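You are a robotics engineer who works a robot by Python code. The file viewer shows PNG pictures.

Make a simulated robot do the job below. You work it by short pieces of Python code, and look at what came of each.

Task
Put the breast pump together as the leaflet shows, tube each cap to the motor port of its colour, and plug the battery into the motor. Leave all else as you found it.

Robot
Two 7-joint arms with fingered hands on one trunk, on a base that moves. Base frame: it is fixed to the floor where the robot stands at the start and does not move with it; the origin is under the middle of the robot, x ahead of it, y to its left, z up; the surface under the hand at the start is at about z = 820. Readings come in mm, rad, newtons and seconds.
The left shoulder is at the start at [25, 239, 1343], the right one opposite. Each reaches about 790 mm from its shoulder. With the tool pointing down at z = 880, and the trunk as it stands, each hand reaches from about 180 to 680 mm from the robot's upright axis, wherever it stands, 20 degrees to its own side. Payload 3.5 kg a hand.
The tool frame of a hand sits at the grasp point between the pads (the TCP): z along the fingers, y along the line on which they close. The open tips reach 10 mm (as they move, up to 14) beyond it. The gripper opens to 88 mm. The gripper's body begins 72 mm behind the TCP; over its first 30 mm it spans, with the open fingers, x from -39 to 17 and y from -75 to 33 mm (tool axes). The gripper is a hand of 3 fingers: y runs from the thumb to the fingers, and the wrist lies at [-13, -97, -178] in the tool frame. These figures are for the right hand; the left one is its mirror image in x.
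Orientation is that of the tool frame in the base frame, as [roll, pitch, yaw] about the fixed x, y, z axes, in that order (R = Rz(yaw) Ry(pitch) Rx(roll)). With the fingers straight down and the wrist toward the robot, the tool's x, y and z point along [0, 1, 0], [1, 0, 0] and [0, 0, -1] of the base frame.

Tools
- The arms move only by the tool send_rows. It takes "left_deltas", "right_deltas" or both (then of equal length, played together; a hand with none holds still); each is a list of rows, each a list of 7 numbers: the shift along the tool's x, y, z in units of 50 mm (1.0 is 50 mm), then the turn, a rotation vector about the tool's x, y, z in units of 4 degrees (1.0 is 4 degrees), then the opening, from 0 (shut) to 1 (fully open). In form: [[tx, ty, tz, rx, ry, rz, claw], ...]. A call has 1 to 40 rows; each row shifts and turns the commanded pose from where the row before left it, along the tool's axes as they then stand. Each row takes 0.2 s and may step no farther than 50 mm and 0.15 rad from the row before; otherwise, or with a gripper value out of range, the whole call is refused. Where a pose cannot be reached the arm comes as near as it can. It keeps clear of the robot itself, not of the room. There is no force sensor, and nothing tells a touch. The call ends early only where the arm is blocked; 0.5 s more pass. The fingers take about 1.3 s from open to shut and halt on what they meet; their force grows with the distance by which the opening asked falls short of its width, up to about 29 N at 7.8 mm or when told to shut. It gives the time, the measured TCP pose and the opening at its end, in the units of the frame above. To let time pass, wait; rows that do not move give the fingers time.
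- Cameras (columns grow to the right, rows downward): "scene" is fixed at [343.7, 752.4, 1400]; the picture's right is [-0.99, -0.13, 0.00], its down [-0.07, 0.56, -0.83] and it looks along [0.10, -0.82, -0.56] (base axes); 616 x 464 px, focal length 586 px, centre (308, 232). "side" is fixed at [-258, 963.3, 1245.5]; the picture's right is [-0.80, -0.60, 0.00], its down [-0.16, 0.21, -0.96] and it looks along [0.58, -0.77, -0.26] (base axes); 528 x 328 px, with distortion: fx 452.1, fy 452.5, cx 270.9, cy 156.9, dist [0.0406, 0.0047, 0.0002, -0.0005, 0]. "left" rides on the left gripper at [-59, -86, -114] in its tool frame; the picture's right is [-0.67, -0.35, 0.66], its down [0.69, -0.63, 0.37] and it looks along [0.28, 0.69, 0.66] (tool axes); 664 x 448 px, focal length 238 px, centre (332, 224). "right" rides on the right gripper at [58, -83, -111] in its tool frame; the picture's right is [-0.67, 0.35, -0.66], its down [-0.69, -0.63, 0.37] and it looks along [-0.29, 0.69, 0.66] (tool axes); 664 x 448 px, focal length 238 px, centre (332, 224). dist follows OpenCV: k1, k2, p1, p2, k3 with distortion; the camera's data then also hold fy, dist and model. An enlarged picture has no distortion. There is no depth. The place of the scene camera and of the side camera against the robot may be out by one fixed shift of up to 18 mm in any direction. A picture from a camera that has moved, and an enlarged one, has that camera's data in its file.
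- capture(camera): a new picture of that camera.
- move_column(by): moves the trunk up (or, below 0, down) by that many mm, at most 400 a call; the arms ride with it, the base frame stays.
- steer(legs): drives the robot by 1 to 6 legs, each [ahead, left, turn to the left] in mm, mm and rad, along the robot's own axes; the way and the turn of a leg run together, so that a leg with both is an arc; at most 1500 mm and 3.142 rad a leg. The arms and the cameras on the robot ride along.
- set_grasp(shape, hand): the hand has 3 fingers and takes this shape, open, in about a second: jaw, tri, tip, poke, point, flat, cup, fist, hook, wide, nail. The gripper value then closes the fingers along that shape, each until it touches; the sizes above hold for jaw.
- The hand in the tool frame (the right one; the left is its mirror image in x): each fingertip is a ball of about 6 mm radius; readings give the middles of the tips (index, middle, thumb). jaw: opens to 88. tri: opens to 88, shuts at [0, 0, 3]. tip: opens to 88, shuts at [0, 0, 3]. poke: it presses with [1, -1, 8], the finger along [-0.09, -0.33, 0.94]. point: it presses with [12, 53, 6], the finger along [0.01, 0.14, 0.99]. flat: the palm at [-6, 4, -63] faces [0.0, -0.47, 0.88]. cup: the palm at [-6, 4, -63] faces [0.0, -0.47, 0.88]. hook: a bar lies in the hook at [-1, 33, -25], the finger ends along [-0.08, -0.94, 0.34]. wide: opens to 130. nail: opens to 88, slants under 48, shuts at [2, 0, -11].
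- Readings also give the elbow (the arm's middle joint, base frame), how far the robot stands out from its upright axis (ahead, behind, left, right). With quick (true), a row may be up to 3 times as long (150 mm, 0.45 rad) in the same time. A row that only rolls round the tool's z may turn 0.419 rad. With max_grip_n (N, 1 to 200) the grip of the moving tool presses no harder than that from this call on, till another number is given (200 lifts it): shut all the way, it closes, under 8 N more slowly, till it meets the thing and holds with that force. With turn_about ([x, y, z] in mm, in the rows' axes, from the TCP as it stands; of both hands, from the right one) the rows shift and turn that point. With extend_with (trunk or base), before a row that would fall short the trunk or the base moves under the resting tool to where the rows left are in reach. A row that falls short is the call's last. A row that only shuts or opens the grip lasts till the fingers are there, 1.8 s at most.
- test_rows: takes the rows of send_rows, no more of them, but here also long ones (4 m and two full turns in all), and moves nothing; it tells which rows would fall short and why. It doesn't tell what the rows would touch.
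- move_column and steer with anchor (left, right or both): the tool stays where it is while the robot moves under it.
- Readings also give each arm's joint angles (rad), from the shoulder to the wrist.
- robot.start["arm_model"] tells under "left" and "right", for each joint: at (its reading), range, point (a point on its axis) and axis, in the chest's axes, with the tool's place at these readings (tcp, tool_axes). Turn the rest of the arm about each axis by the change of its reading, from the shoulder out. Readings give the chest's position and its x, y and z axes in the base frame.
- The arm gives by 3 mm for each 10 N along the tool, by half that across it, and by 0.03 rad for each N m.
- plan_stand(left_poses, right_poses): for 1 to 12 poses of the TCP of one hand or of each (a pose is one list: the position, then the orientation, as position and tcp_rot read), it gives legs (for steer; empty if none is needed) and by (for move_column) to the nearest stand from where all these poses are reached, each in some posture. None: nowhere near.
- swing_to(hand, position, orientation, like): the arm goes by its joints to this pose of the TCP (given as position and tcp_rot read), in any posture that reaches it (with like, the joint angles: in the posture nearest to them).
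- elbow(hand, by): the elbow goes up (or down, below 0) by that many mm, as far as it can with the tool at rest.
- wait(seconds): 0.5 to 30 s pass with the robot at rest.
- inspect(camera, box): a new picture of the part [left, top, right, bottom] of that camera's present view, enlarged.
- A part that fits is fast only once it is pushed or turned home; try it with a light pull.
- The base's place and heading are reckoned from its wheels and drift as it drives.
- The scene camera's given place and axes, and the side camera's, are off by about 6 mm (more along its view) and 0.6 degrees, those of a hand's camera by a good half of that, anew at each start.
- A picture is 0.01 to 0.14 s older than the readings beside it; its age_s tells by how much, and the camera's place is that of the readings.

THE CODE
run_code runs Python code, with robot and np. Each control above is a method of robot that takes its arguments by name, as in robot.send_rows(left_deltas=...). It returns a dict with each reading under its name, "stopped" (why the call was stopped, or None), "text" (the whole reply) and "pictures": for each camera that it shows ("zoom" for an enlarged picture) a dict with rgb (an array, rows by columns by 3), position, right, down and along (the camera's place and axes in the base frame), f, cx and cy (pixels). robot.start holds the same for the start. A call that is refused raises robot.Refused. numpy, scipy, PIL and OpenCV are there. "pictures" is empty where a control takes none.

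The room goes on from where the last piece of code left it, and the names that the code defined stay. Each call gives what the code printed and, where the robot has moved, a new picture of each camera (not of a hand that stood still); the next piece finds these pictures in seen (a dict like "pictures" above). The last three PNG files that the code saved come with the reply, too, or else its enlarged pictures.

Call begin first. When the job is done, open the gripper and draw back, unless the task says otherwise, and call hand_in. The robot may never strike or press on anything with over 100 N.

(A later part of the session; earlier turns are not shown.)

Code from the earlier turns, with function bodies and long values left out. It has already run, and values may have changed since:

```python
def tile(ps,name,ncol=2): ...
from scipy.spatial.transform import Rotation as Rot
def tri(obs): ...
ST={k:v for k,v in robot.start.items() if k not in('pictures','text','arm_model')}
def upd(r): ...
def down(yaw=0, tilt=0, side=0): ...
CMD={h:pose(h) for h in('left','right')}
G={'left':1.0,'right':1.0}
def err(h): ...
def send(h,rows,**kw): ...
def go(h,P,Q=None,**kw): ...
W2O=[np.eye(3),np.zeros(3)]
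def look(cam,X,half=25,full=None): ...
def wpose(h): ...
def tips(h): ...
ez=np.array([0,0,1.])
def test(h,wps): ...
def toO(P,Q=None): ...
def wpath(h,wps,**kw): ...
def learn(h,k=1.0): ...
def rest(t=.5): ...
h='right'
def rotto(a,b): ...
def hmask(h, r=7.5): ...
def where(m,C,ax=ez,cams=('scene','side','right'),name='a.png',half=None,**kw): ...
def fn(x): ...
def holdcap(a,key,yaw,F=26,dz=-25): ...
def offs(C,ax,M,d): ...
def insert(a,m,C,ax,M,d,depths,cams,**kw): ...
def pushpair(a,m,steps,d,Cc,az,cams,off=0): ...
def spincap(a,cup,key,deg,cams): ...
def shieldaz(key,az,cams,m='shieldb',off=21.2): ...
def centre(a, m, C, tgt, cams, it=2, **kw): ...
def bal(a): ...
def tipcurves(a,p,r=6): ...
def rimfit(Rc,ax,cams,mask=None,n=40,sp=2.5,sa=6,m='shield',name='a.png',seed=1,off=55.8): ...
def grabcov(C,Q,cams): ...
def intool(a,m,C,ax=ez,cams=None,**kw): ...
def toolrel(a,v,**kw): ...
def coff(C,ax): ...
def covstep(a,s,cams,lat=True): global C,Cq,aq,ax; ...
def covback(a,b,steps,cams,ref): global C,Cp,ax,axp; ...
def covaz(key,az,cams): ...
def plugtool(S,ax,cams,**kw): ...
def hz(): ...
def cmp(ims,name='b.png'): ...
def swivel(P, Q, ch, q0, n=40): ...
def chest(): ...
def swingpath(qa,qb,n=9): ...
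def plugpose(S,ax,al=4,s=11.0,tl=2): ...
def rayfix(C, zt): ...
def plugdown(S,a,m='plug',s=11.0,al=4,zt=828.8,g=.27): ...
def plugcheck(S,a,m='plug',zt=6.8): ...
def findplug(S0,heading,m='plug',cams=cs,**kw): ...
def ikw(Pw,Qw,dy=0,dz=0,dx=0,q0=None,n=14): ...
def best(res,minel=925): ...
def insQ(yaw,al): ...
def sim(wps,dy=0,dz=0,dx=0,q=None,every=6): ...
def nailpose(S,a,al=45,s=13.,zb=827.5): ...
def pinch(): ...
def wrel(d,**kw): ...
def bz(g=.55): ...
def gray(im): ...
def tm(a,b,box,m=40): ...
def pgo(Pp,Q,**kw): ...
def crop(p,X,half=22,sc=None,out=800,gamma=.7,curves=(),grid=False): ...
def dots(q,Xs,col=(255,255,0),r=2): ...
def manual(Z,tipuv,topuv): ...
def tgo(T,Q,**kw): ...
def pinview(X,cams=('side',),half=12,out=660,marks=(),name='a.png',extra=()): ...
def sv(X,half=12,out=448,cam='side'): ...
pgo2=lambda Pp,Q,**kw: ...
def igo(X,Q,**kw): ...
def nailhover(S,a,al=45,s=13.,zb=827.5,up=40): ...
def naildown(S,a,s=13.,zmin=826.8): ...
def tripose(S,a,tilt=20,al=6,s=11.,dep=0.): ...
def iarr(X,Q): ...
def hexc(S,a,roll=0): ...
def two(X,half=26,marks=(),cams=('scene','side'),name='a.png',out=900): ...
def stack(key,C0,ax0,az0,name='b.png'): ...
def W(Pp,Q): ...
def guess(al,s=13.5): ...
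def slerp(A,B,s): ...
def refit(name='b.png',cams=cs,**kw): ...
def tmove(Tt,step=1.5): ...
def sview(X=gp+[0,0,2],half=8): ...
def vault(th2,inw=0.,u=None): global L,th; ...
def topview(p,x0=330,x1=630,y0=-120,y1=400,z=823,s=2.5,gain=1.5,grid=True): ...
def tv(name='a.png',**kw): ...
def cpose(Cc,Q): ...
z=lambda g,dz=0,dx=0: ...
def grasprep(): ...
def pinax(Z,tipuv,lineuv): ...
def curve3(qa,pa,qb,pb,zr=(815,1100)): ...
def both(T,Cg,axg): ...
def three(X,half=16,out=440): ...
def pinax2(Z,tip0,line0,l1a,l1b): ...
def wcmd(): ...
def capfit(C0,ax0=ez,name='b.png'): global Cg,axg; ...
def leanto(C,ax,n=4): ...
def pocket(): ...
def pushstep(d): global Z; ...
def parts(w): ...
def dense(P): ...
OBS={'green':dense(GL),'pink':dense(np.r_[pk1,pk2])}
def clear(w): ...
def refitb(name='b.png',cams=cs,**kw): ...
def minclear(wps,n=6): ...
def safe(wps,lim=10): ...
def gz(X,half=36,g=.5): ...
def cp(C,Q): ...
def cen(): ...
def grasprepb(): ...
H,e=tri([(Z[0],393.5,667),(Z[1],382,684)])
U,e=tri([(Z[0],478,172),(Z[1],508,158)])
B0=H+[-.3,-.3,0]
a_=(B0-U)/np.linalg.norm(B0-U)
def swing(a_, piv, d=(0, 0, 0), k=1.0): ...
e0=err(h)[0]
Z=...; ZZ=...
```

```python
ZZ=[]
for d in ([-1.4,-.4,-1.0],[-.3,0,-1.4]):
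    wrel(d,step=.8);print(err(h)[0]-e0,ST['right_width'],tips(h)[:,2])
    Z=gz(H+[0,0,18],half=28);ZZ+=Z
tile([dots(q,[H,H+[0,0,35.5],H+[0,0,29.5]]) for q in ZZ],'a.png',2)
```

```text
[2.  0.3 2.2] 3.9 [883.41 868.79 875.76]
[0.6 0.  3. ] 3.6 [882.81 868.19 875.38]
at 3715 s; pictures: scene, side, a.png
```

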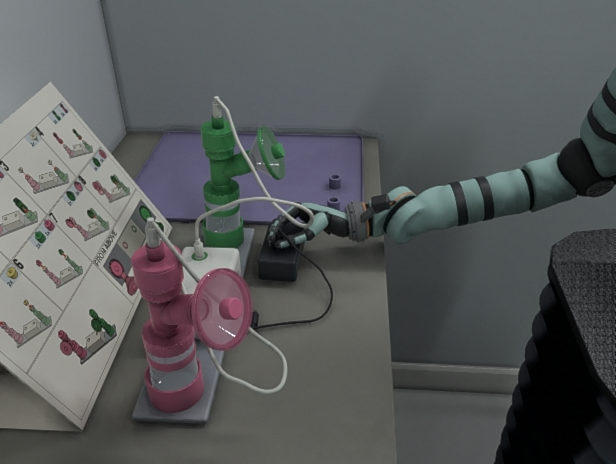

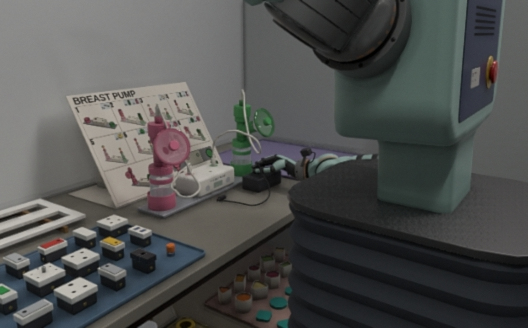

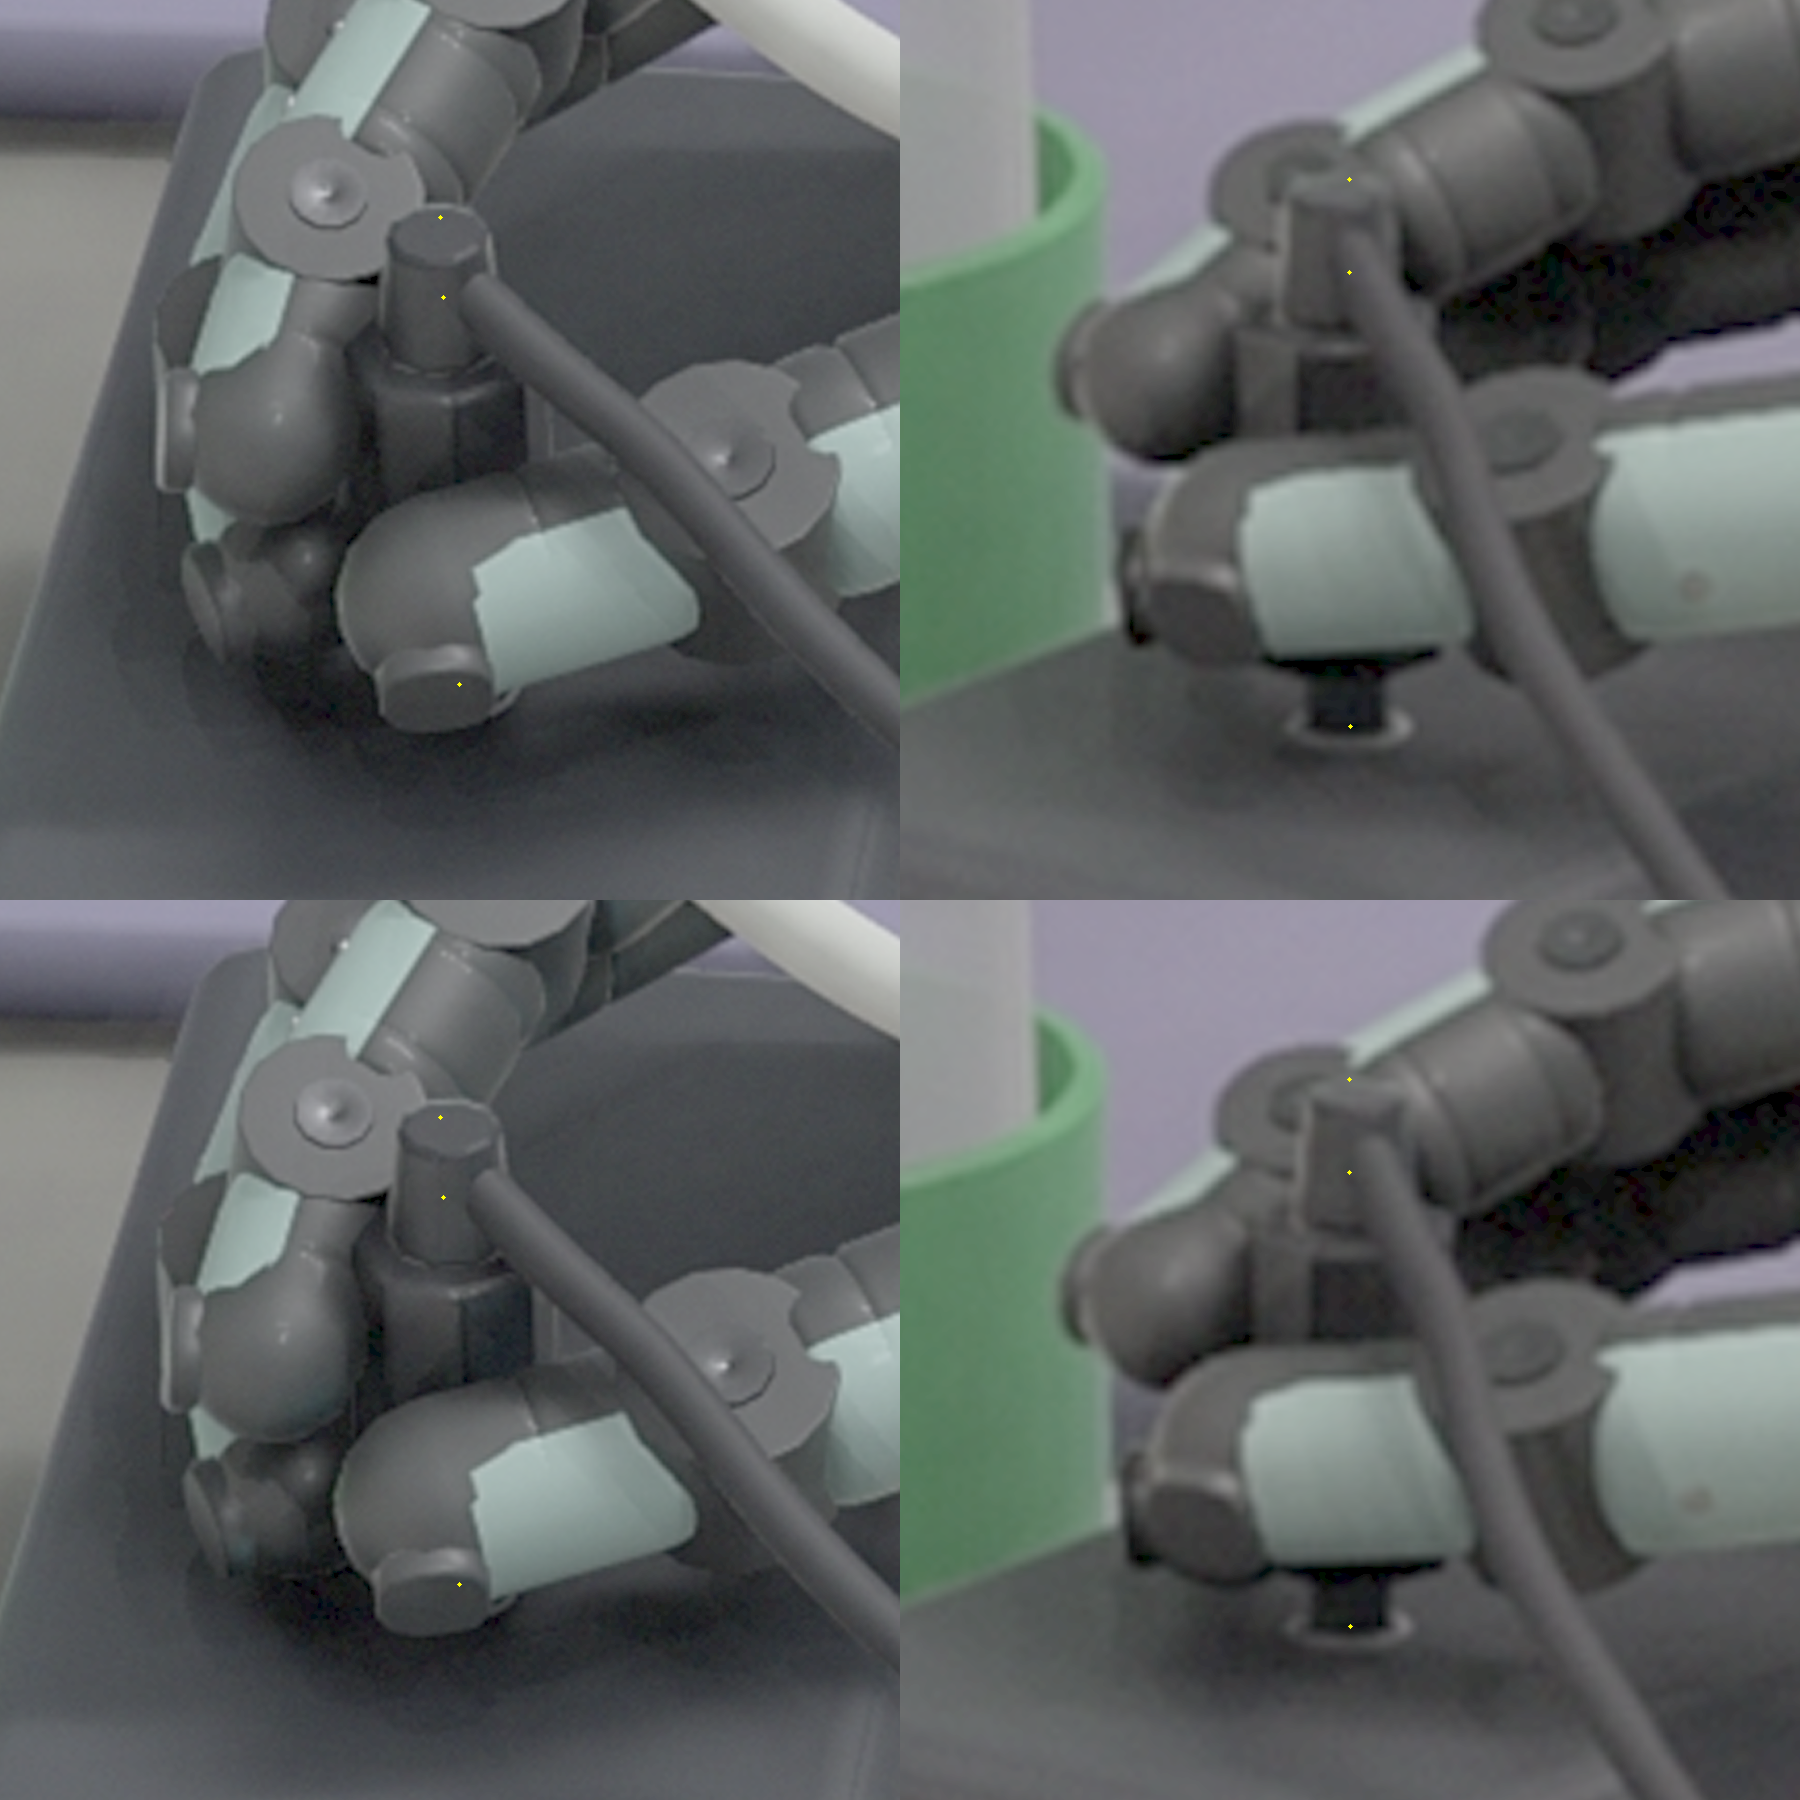

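```python
wrel([.5,0,1.8],step=.8)
send(h,[[0,0,0,0,0,0,float(g)] for g in (.02,.05,.08,.11,.11)],max_grip_n=10);G[h]=.11;rest()
print(ST['right_width'],ST['right_fingertips'])
Z0=gz(H+[0,0,18],half=28)
send(h,[[0,0,0,0,0,0,float(g)] for g in (.13,.15,.17,.17)]);G[h]=.17;rest()
Z=gz(H+[0,0,18],half=28)
tile([dots(q,[H,H+[0,0,35.5],H+[0,0,29.5]]) for q in Z0+Z],'a.png',2)
```

```text
10.7 [[6.8, 11.3, 2.4], [-7.2, 11.4, 2.9], [0.8, -10.9, 1.9]]
at 3720 s; pictures: scene, right, side, a.png
```

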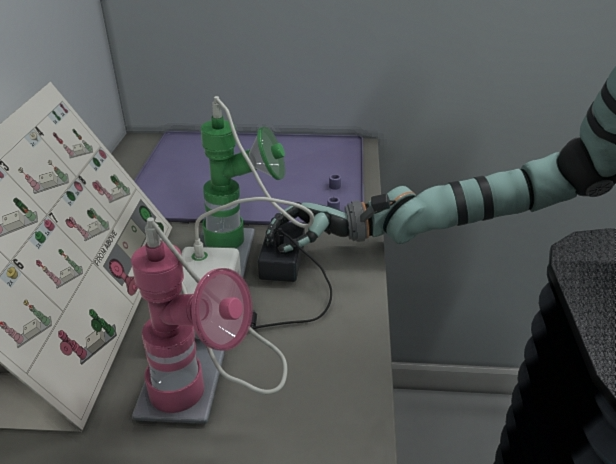

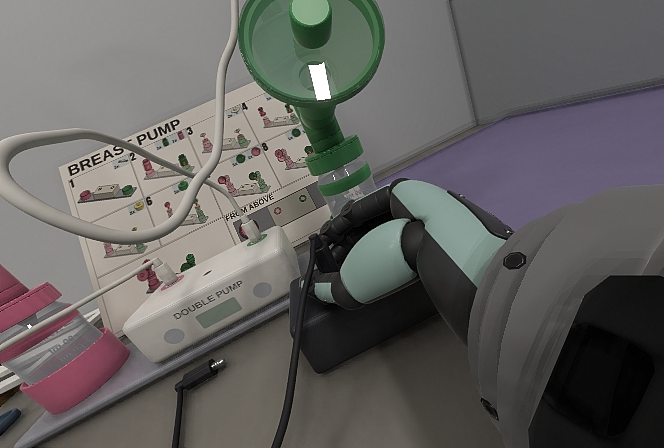

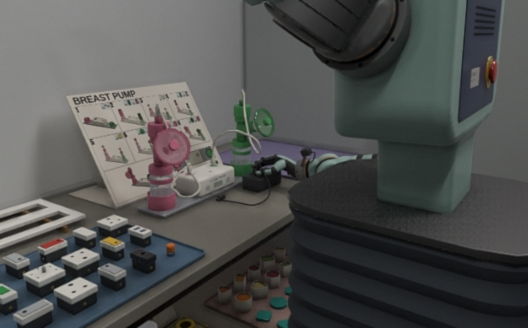

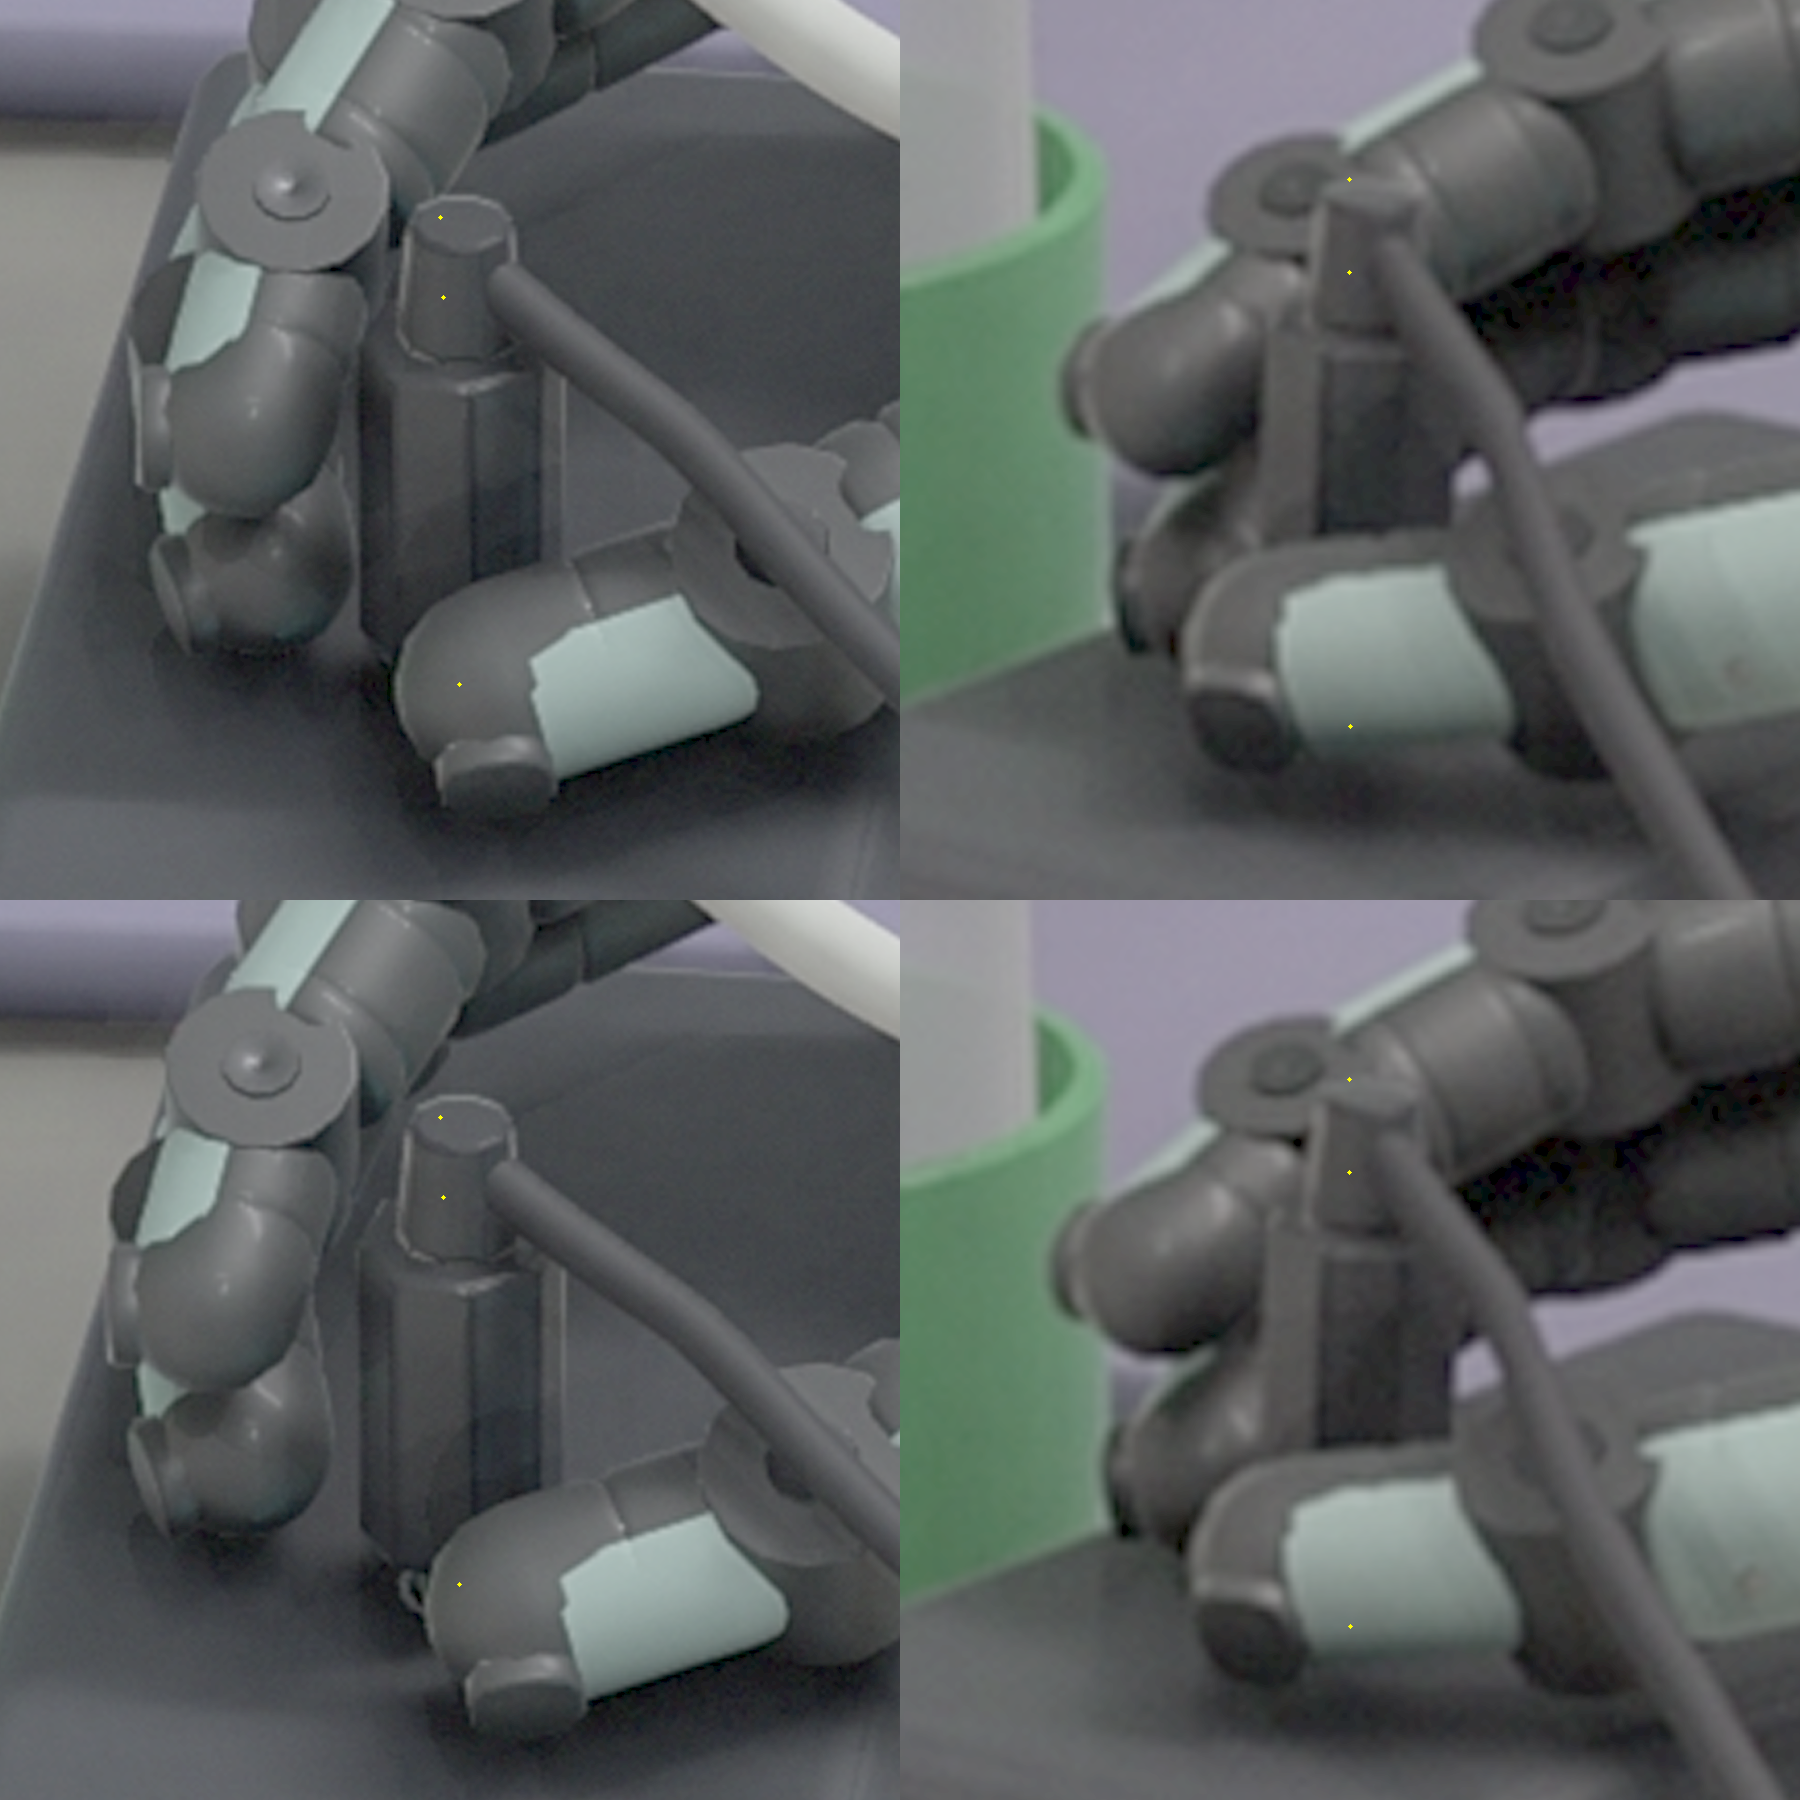

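```python
send(h,[[0,0,0,0,0,0,float(g)] for g in (.2,.24,.28,.28)]);G[h]=.28
p,R=wpose(h);b=-R[:,2].copy();b[2]=0;b/=np.linalg.norm(b);print(b)
wrel(b*12+[0,-1,1.5],step=3);Z0=gz(H+[0,0,18],half=36)
wrel(b*22+[0,-6,1.5],step=4);Z=gz(H+[0,0,18],half=36)
tile([dots(q,[H,H+[0,0,35.5],H+[0,0,29.5]]) for q in Z0+Z],'a.png',2)
for yaw in (0,15,30):
  for tl in (40,50,60):
    Qp=down(yaw,tl,0);P=H+[0,0,36]-Qp@np.array([1,-1,8.]);print(yaw,tl,clear((P+[0,0,6],Qp)),test(h,[toO(P+[-30,0,15],Qp),toO(P,Qp)])[:50])
```

```text
[-0.65 -0.76  0.  ]
0 40 green 19 idx | pink 186 idx | cover 19 kn2 every row is in reach
0 50 green 22 idx | pink 190 idx | cover 30 kn2 every row is in reach
0 60 green 25 idx | pink 193 idx | cover 36 idx every row is in reach
15 40 green 19 idx | pink 186 idx | cover 14 kn2 every row is in reach
15 50 green 24 idx | pink 192 idx | cover 23 kn2 every row is in reach
15 60 green 29 idx | pink 197 idx | cover 33 kn2 every row is in reach
30 40 green 20 idx | pink 187 idx | cover 7 kn2 every row is in reach
30 50 green 26 idx | pink 194 idx | cover 15 kn2 every row is in reach
30 60 green 32 idx | pink 200 idx | cover 24 kn2 every row is in reach
at 3725 s; pictures: scene, right, side, a.png
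```

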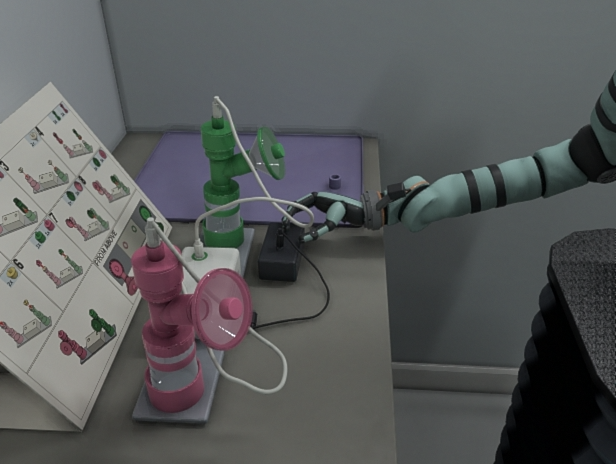

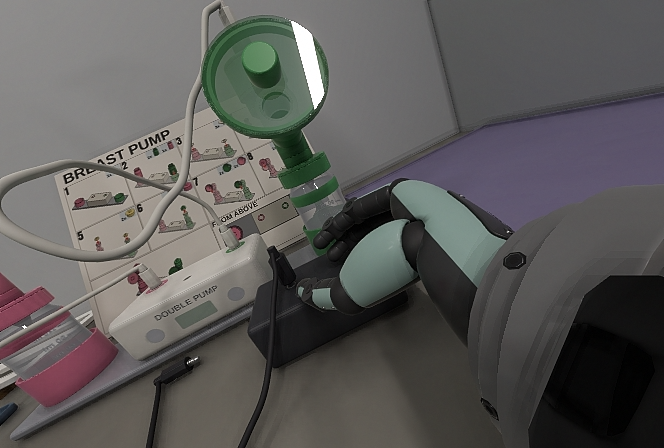

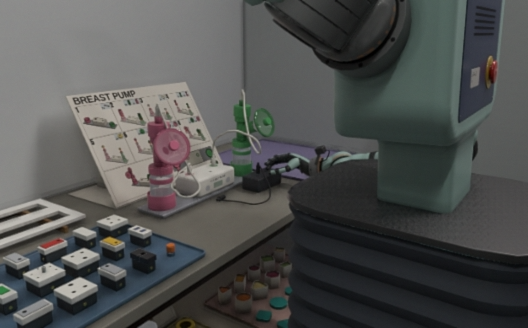

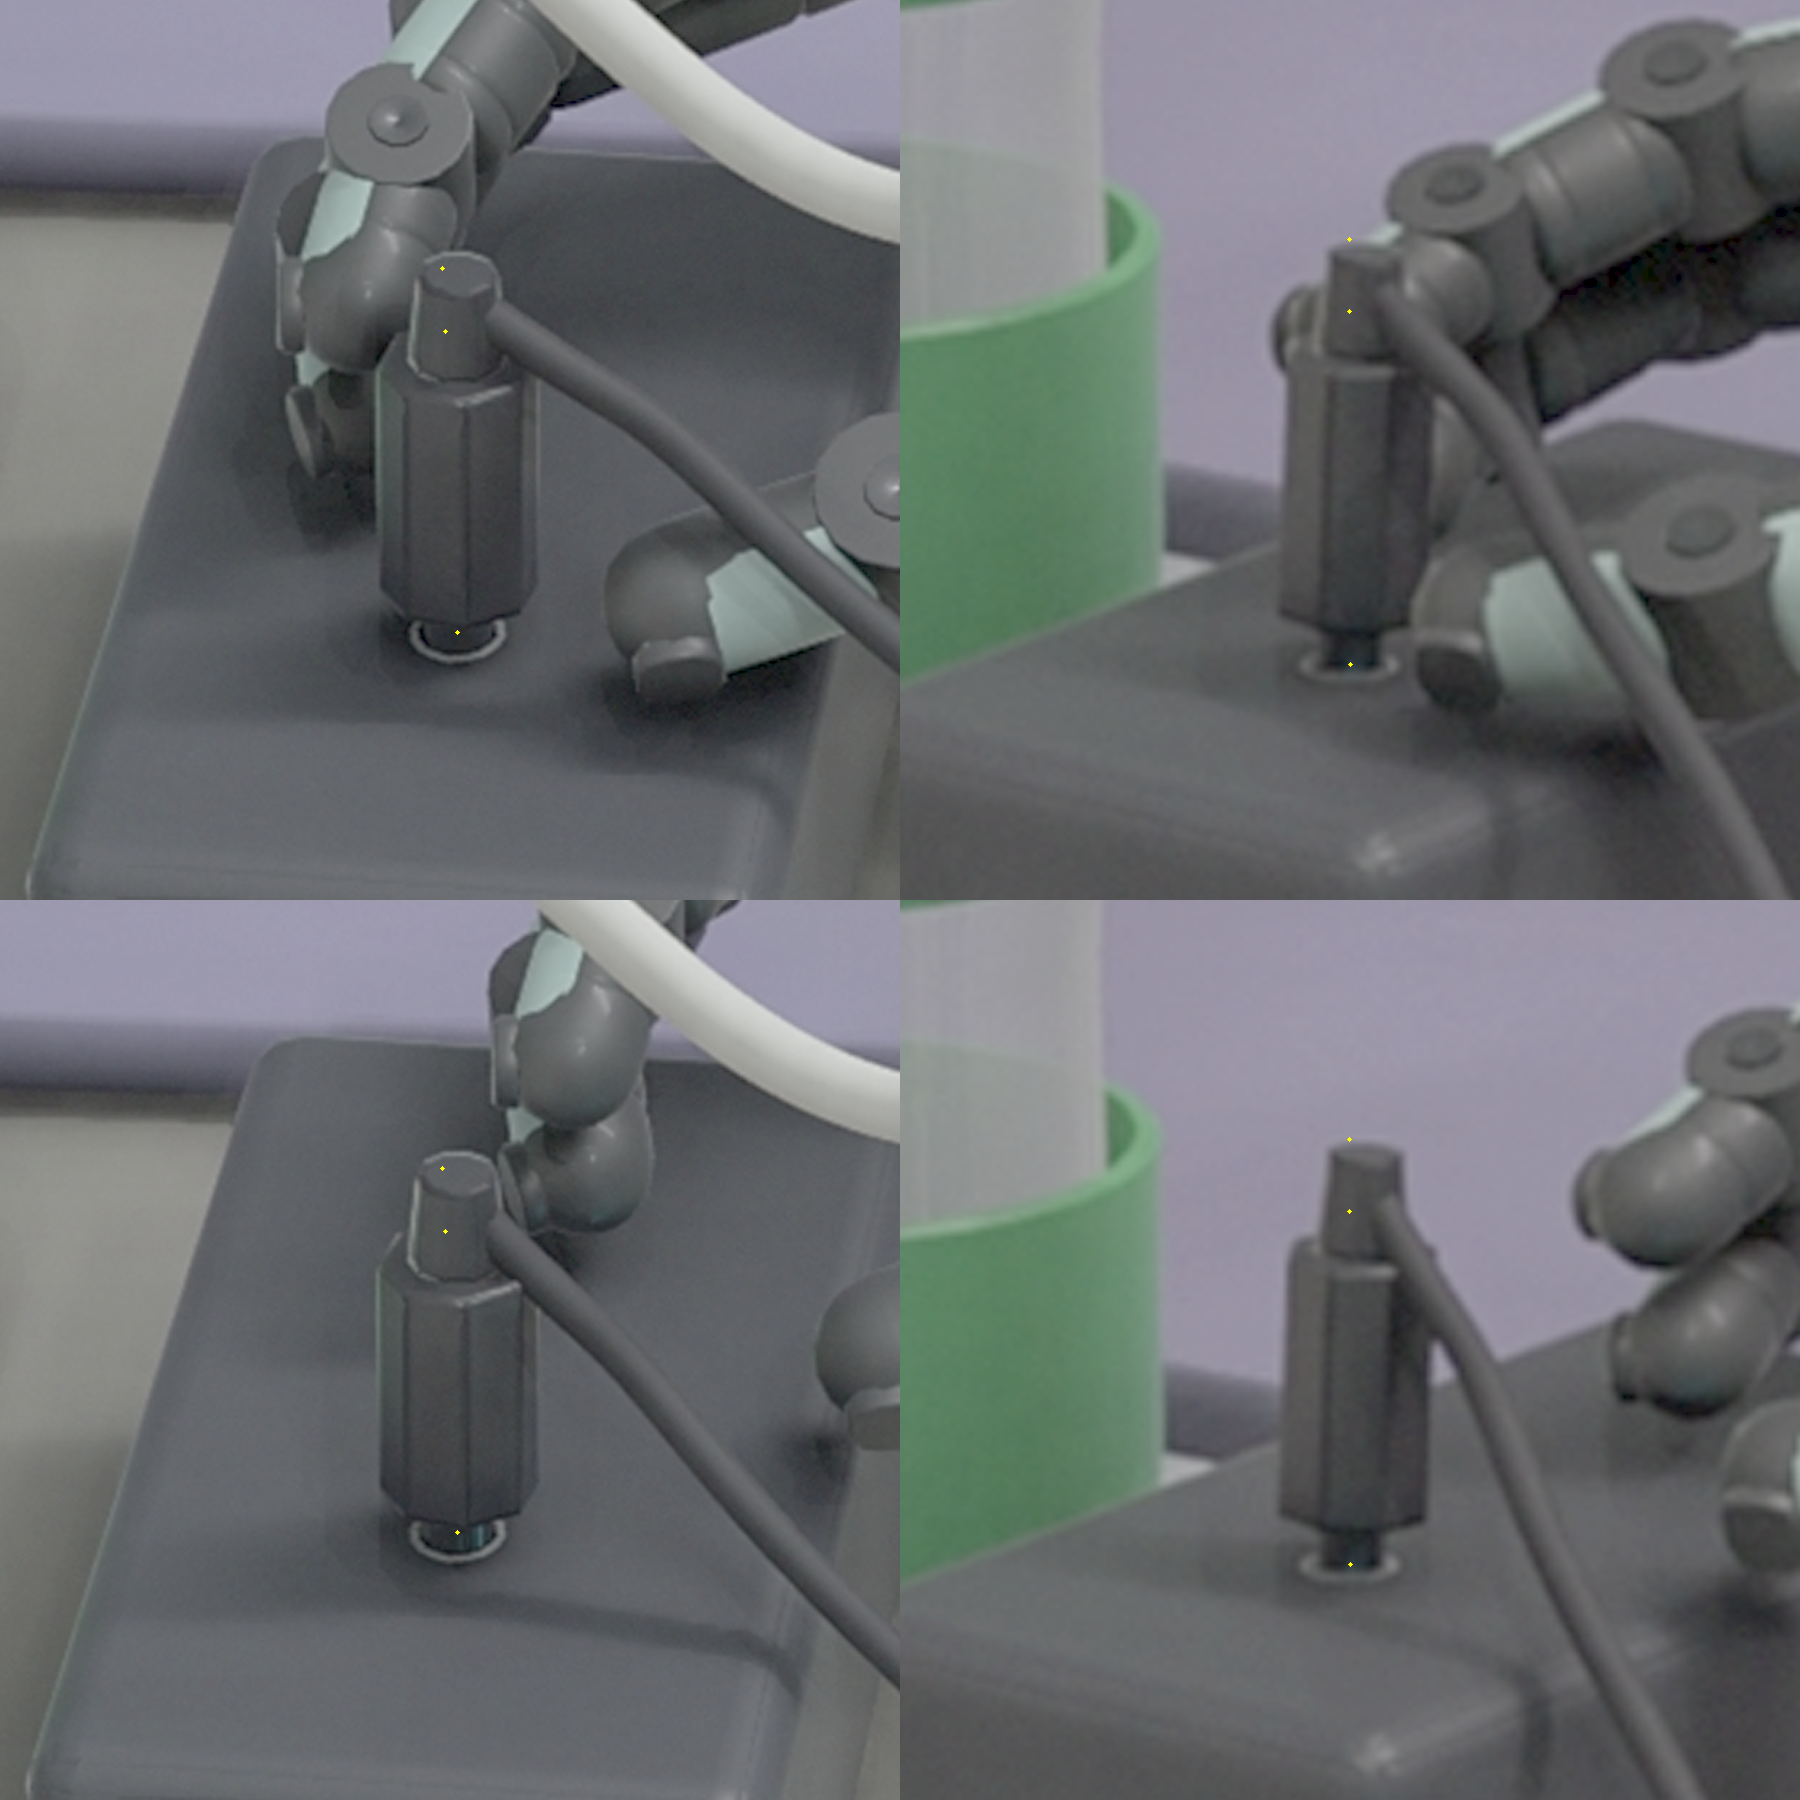

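```python
U,e=tri([(Z[0],456,273),(Z[1],465,252)]);print('top',U,e)
p,R=wpose(h);Qp=down(5,46,0)
P1=np.array([440,-5,915.])
wps=[(p+[-12,-8,14],R),(P1+[5,-3,-8],slerp(R,Qp,.5)),(P1,Qp)]
if safe(wps):
    wpath(h,wps,step=10,astep=4,quiet=True);rest()
    upd(robot.set_grasp(shape='poke',hand='right'));G[h]=1.0
    send(h,[[0,0,0,0,0,0,1.0]],max_grip_n=200);rest();learn(h)
    print(ST['right_fingertips'],ST['right_width'],tips(h),ST['right_elbow'])
    Z=gz(wpose(h)[0]+[-10,0,15],half=60);tile(Z,'a.png',2)
```

```text
top [488.92  34.77 894.69] [0.06 0.06]
(39, 'cover', 'idx', array([444.,  -8., 908.])) every row is in reach
[[2.1, 0.8, 2.6], [-8.5, -2.9, -38.1], [5.5, -3.2, -34.4]] 0.0 [[442.25  -2.5  911.97]
 [411.4  -15.85 937.51]
 [412.57  -1.7  934.67]] [-29.8, -109.4, 998.6]
at 3733 s; pictures: scene, right, side, a.png
```

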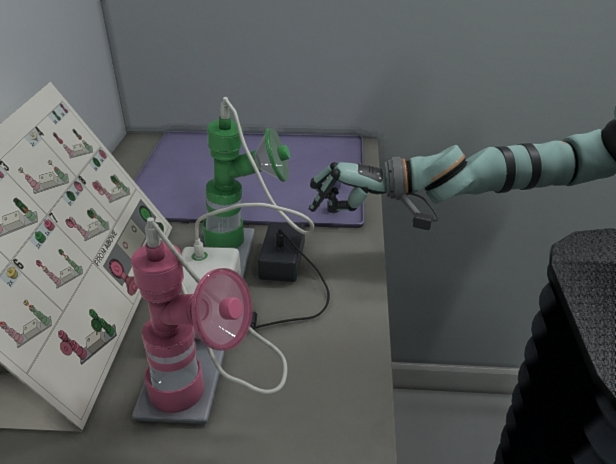

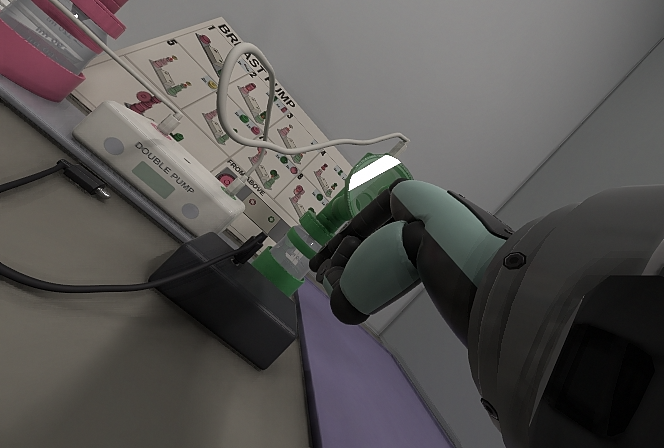

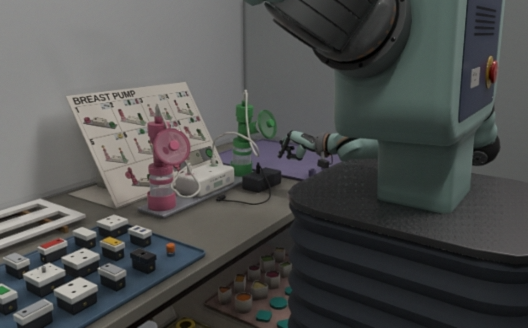

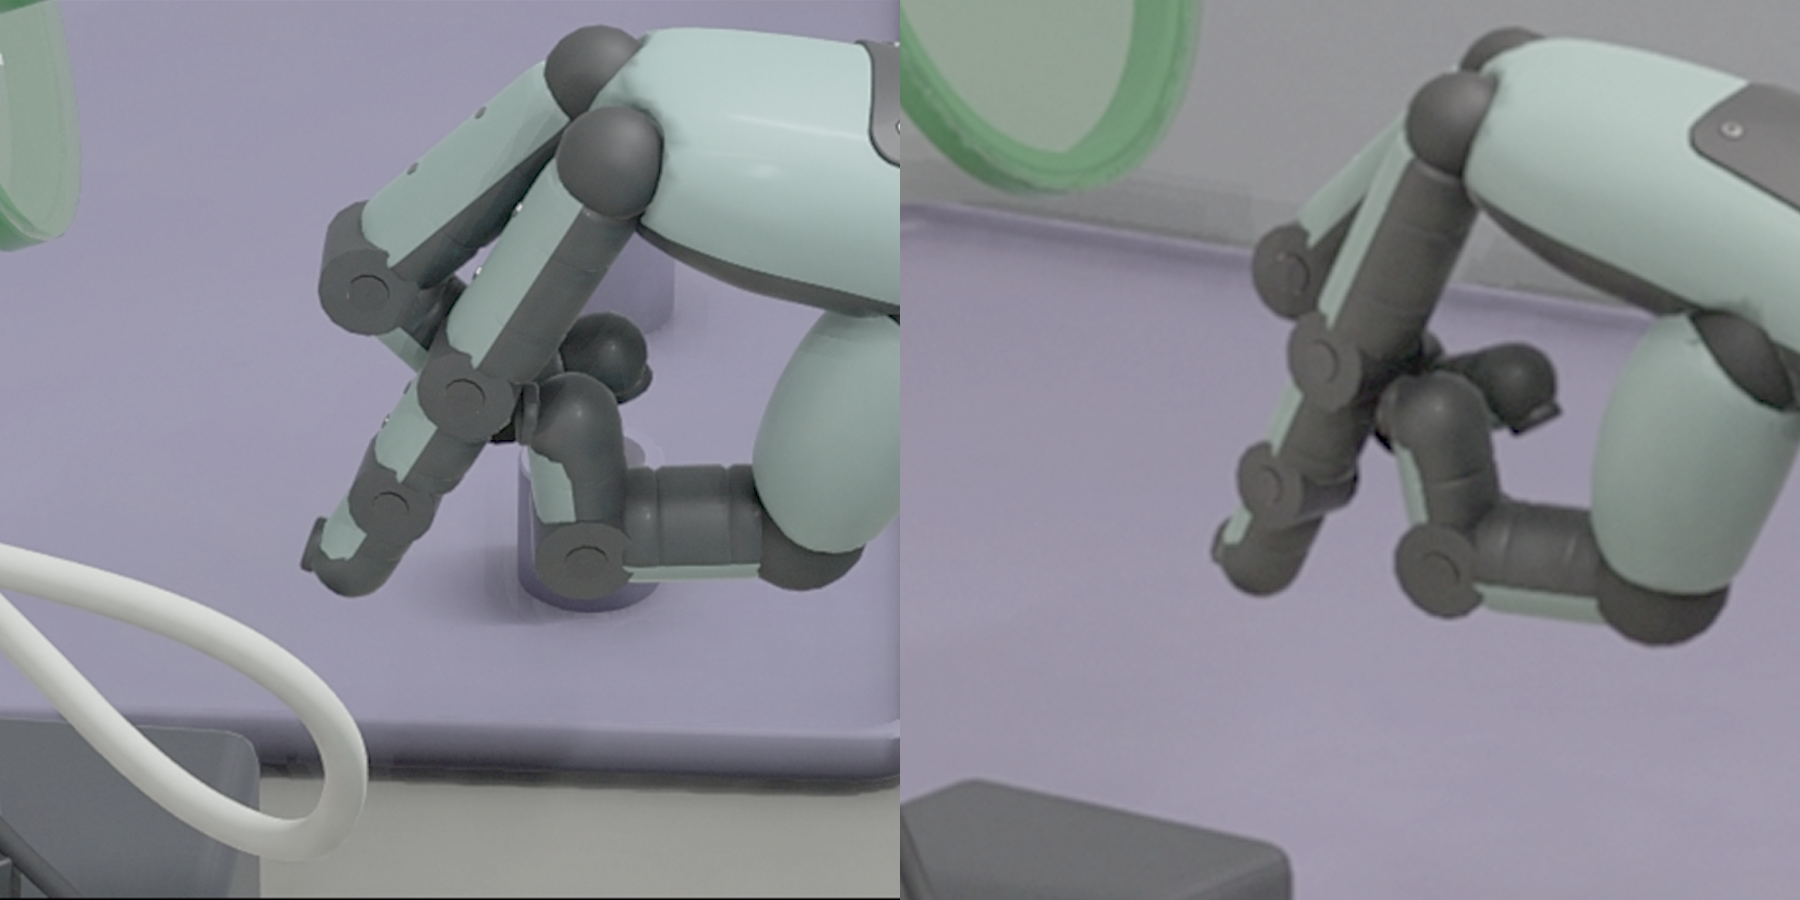

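```python
Cg,axg=capfit([573,-11,1052],np.array([-.09,.02,1]))
print({k:(v.shape,v.mean(0)) for k,v in OBS.items()})
s=look('scene',[500,60,960],110);sd=look('side',[500,60,960],110)
tile([dots(s,[OBS['green'],OBS['cover']],r=1),dots(sd,[OBS['green'],OBS['cover']],r=1)],'a.png',2)
```

```text
cap score 188/377 C [ 570.89   -9.08 1053.25] ax [-6.66  1.74 83.12]
base [596.63 -15.82 832.85]
{'green': ((120, 3), array([501.55,  95.51, 971.3 ])), 'pink': ((110, 3), array([495.79, 309.47, 943.2 ])), 'cover': ((41, 3), array([512.56, -18.02, 999.17]))}
at 3733 s; pictures: b.png, a.png
```

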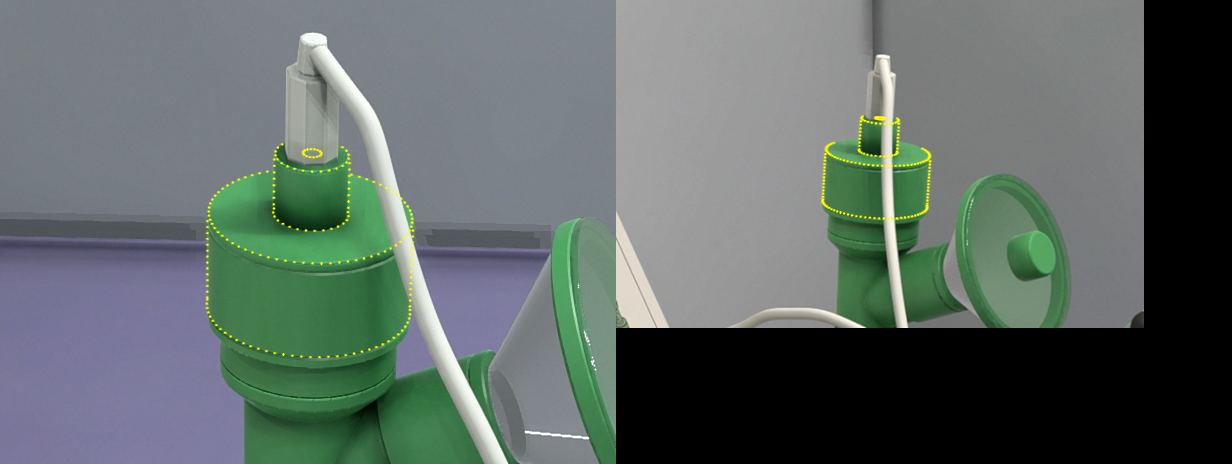

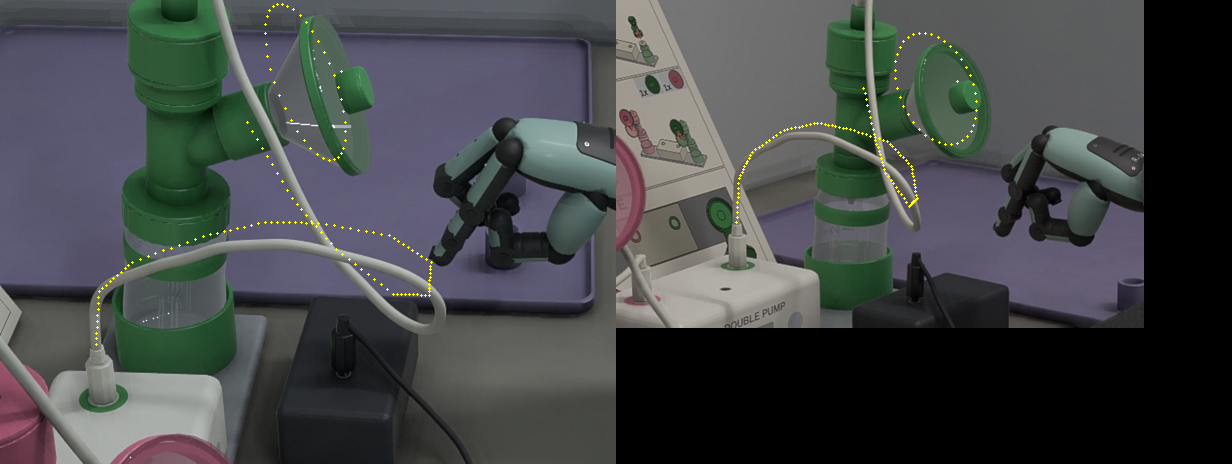

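```python
pa1=[(97,300),(130,268),(200,250),(270,244),(330,250),(380,267),(420,290),(441,312)]
pb1=[(122,225),(123,185),(140,150),(180,134),(220,137),(255,152),(280,175),(297,205),(301,225)]
A=curve3(s,pa1,sd,pb1)
pa2=[(432,330),(405,325),(365,290),(325,240),(285,170),(255,100),(235,40)]
pb2=[(301,225),(296,231),(285,220),(270,185),(260,140),(254,80),(253,20),(253,0)]
B=curve3(s,pa2,sd,pb2)
GL2=np.r_[A,B]
```

```text
[594.3  97.9 938.5] 0.4
[573.3 106.2 963.2] 0.6
[536.4 116.8 982.2] 0.1
[503.3 121.2 990.5] 0.1
[475.7 126.1 992.5] 0.1
[451.8 138.6 993.5] 0.0
[ 430.5  169.  1003.2] 0.1
[428.9 113.9 955.8] 0.2
[434.4 102.9 938. ] 0.2
[447.1 101.8 939. ] 0.1
[468.3  84.8 945.5] 0.3
[489.   71.1 963. ] 0.1
[510.5  52.5 988.8] 0.6
[ 526.1   38.2 1017.2] 0.3
[ 536.7   26.1 1041.8] 0.2
at 3733 s; pictures: none, as the robot has not moved
```

```python
GL2=np.array([(594,98,938),(573,106,963),(536,117,982),(503,121,990),(476,122,988),(452,122,980),(434,118,965),(429,114,955),(434,103,938),(447,98,936),(468,85,945),(489,71,963),(510,52,989),(526,38,1017),(537,26,1042),(560,0,1080)],float)
OBS['green']=np.concatenate([np.linspace(a,b,8) for a,b in zip(GL2,GL2[1:])])
OBS['cover']=OBS['cover']+[-19,3,-9]
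FT=np.array(ST['right_fingertips'][0])
for yaw,tl in ((5,46),(5,52),(0,46),(-8,46)):
    Qp=down(yaw,tl,0);P=U+[0,0,6+3]-Qp@FT;print(yaw,tl,clear((P,Qp)),test(h,[toO(P+[-30,0,5],Qp),toO(P,Qp)])[:50])
```

```text
5 46 green 26 idx | pink 188 idx | cover 3 kn2 every row is in reach
5 52 green 27 idx | pink 191 idx | cover 8 kn2 every row is in reach
0 46 green 26 idx | pink 188 idx | cover 5 kn2 every row is in reach
-8 46 green 23 kn | pink 188 idx | cover 8 kn2 every row is in reach
at 3733 s; pictures: scene, side
```

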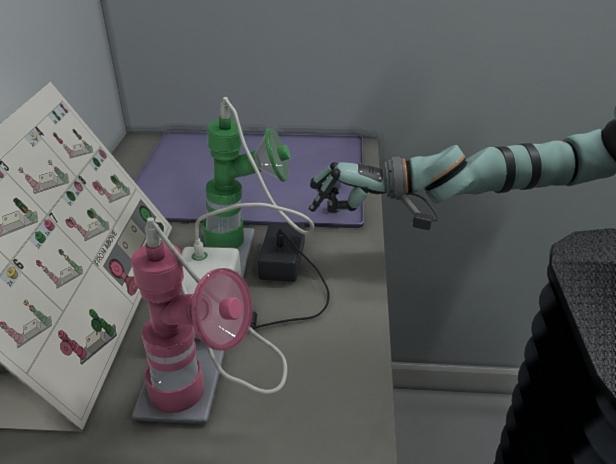

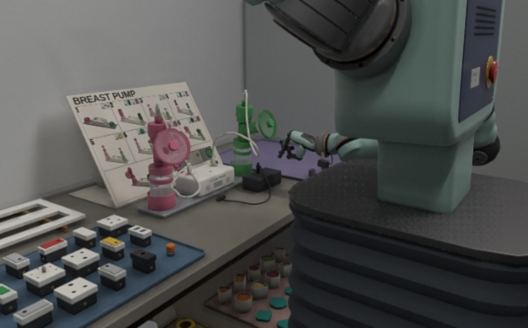

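```python
p,R=wpose(h);K={}
for n,a,b in (('mk',(597,75),(610,75)),('ik',(612,162),(555,122)),('mp',(365,275),(395,268)),('ip',(462,385),(432,358)),('tip',(352,560),(362,557))):
    X,e=tri([(Z[0],*a),(Z[1],*b)]);K[n]=R.T@(X-p);print(n,K[n],e)
C,ax,az=stack('green',Cg,axg,4,name='b.png')
```

```text
mk [ -8.18  28.44 -66.77] [0.1 0.1]
ik [ 10.07  25.13 -66.41] [0.04 0.04]
mp [ -4.95  28.47 -24.82] [0.58 0.58]
ip [  8.5   13.37 -28.82] [0.1 0.1]
tip [1.99 0.92 3.3 ] [0.22 0.22]
cap score 188/377 C [ 570.87   -9.14 1053.22] ax [-6.6   1.81 83.15]
cov score 161/303 C [483.21 -20.63 997.34] ax [-70.39  -4.87  18.95]
az 6.0 base [596.41 -16.16 832.81]
  along -52.2 lateral [0.31 0.03 0.67] angle 0.4
at 3733 s; pictures: b.png, c.png
```

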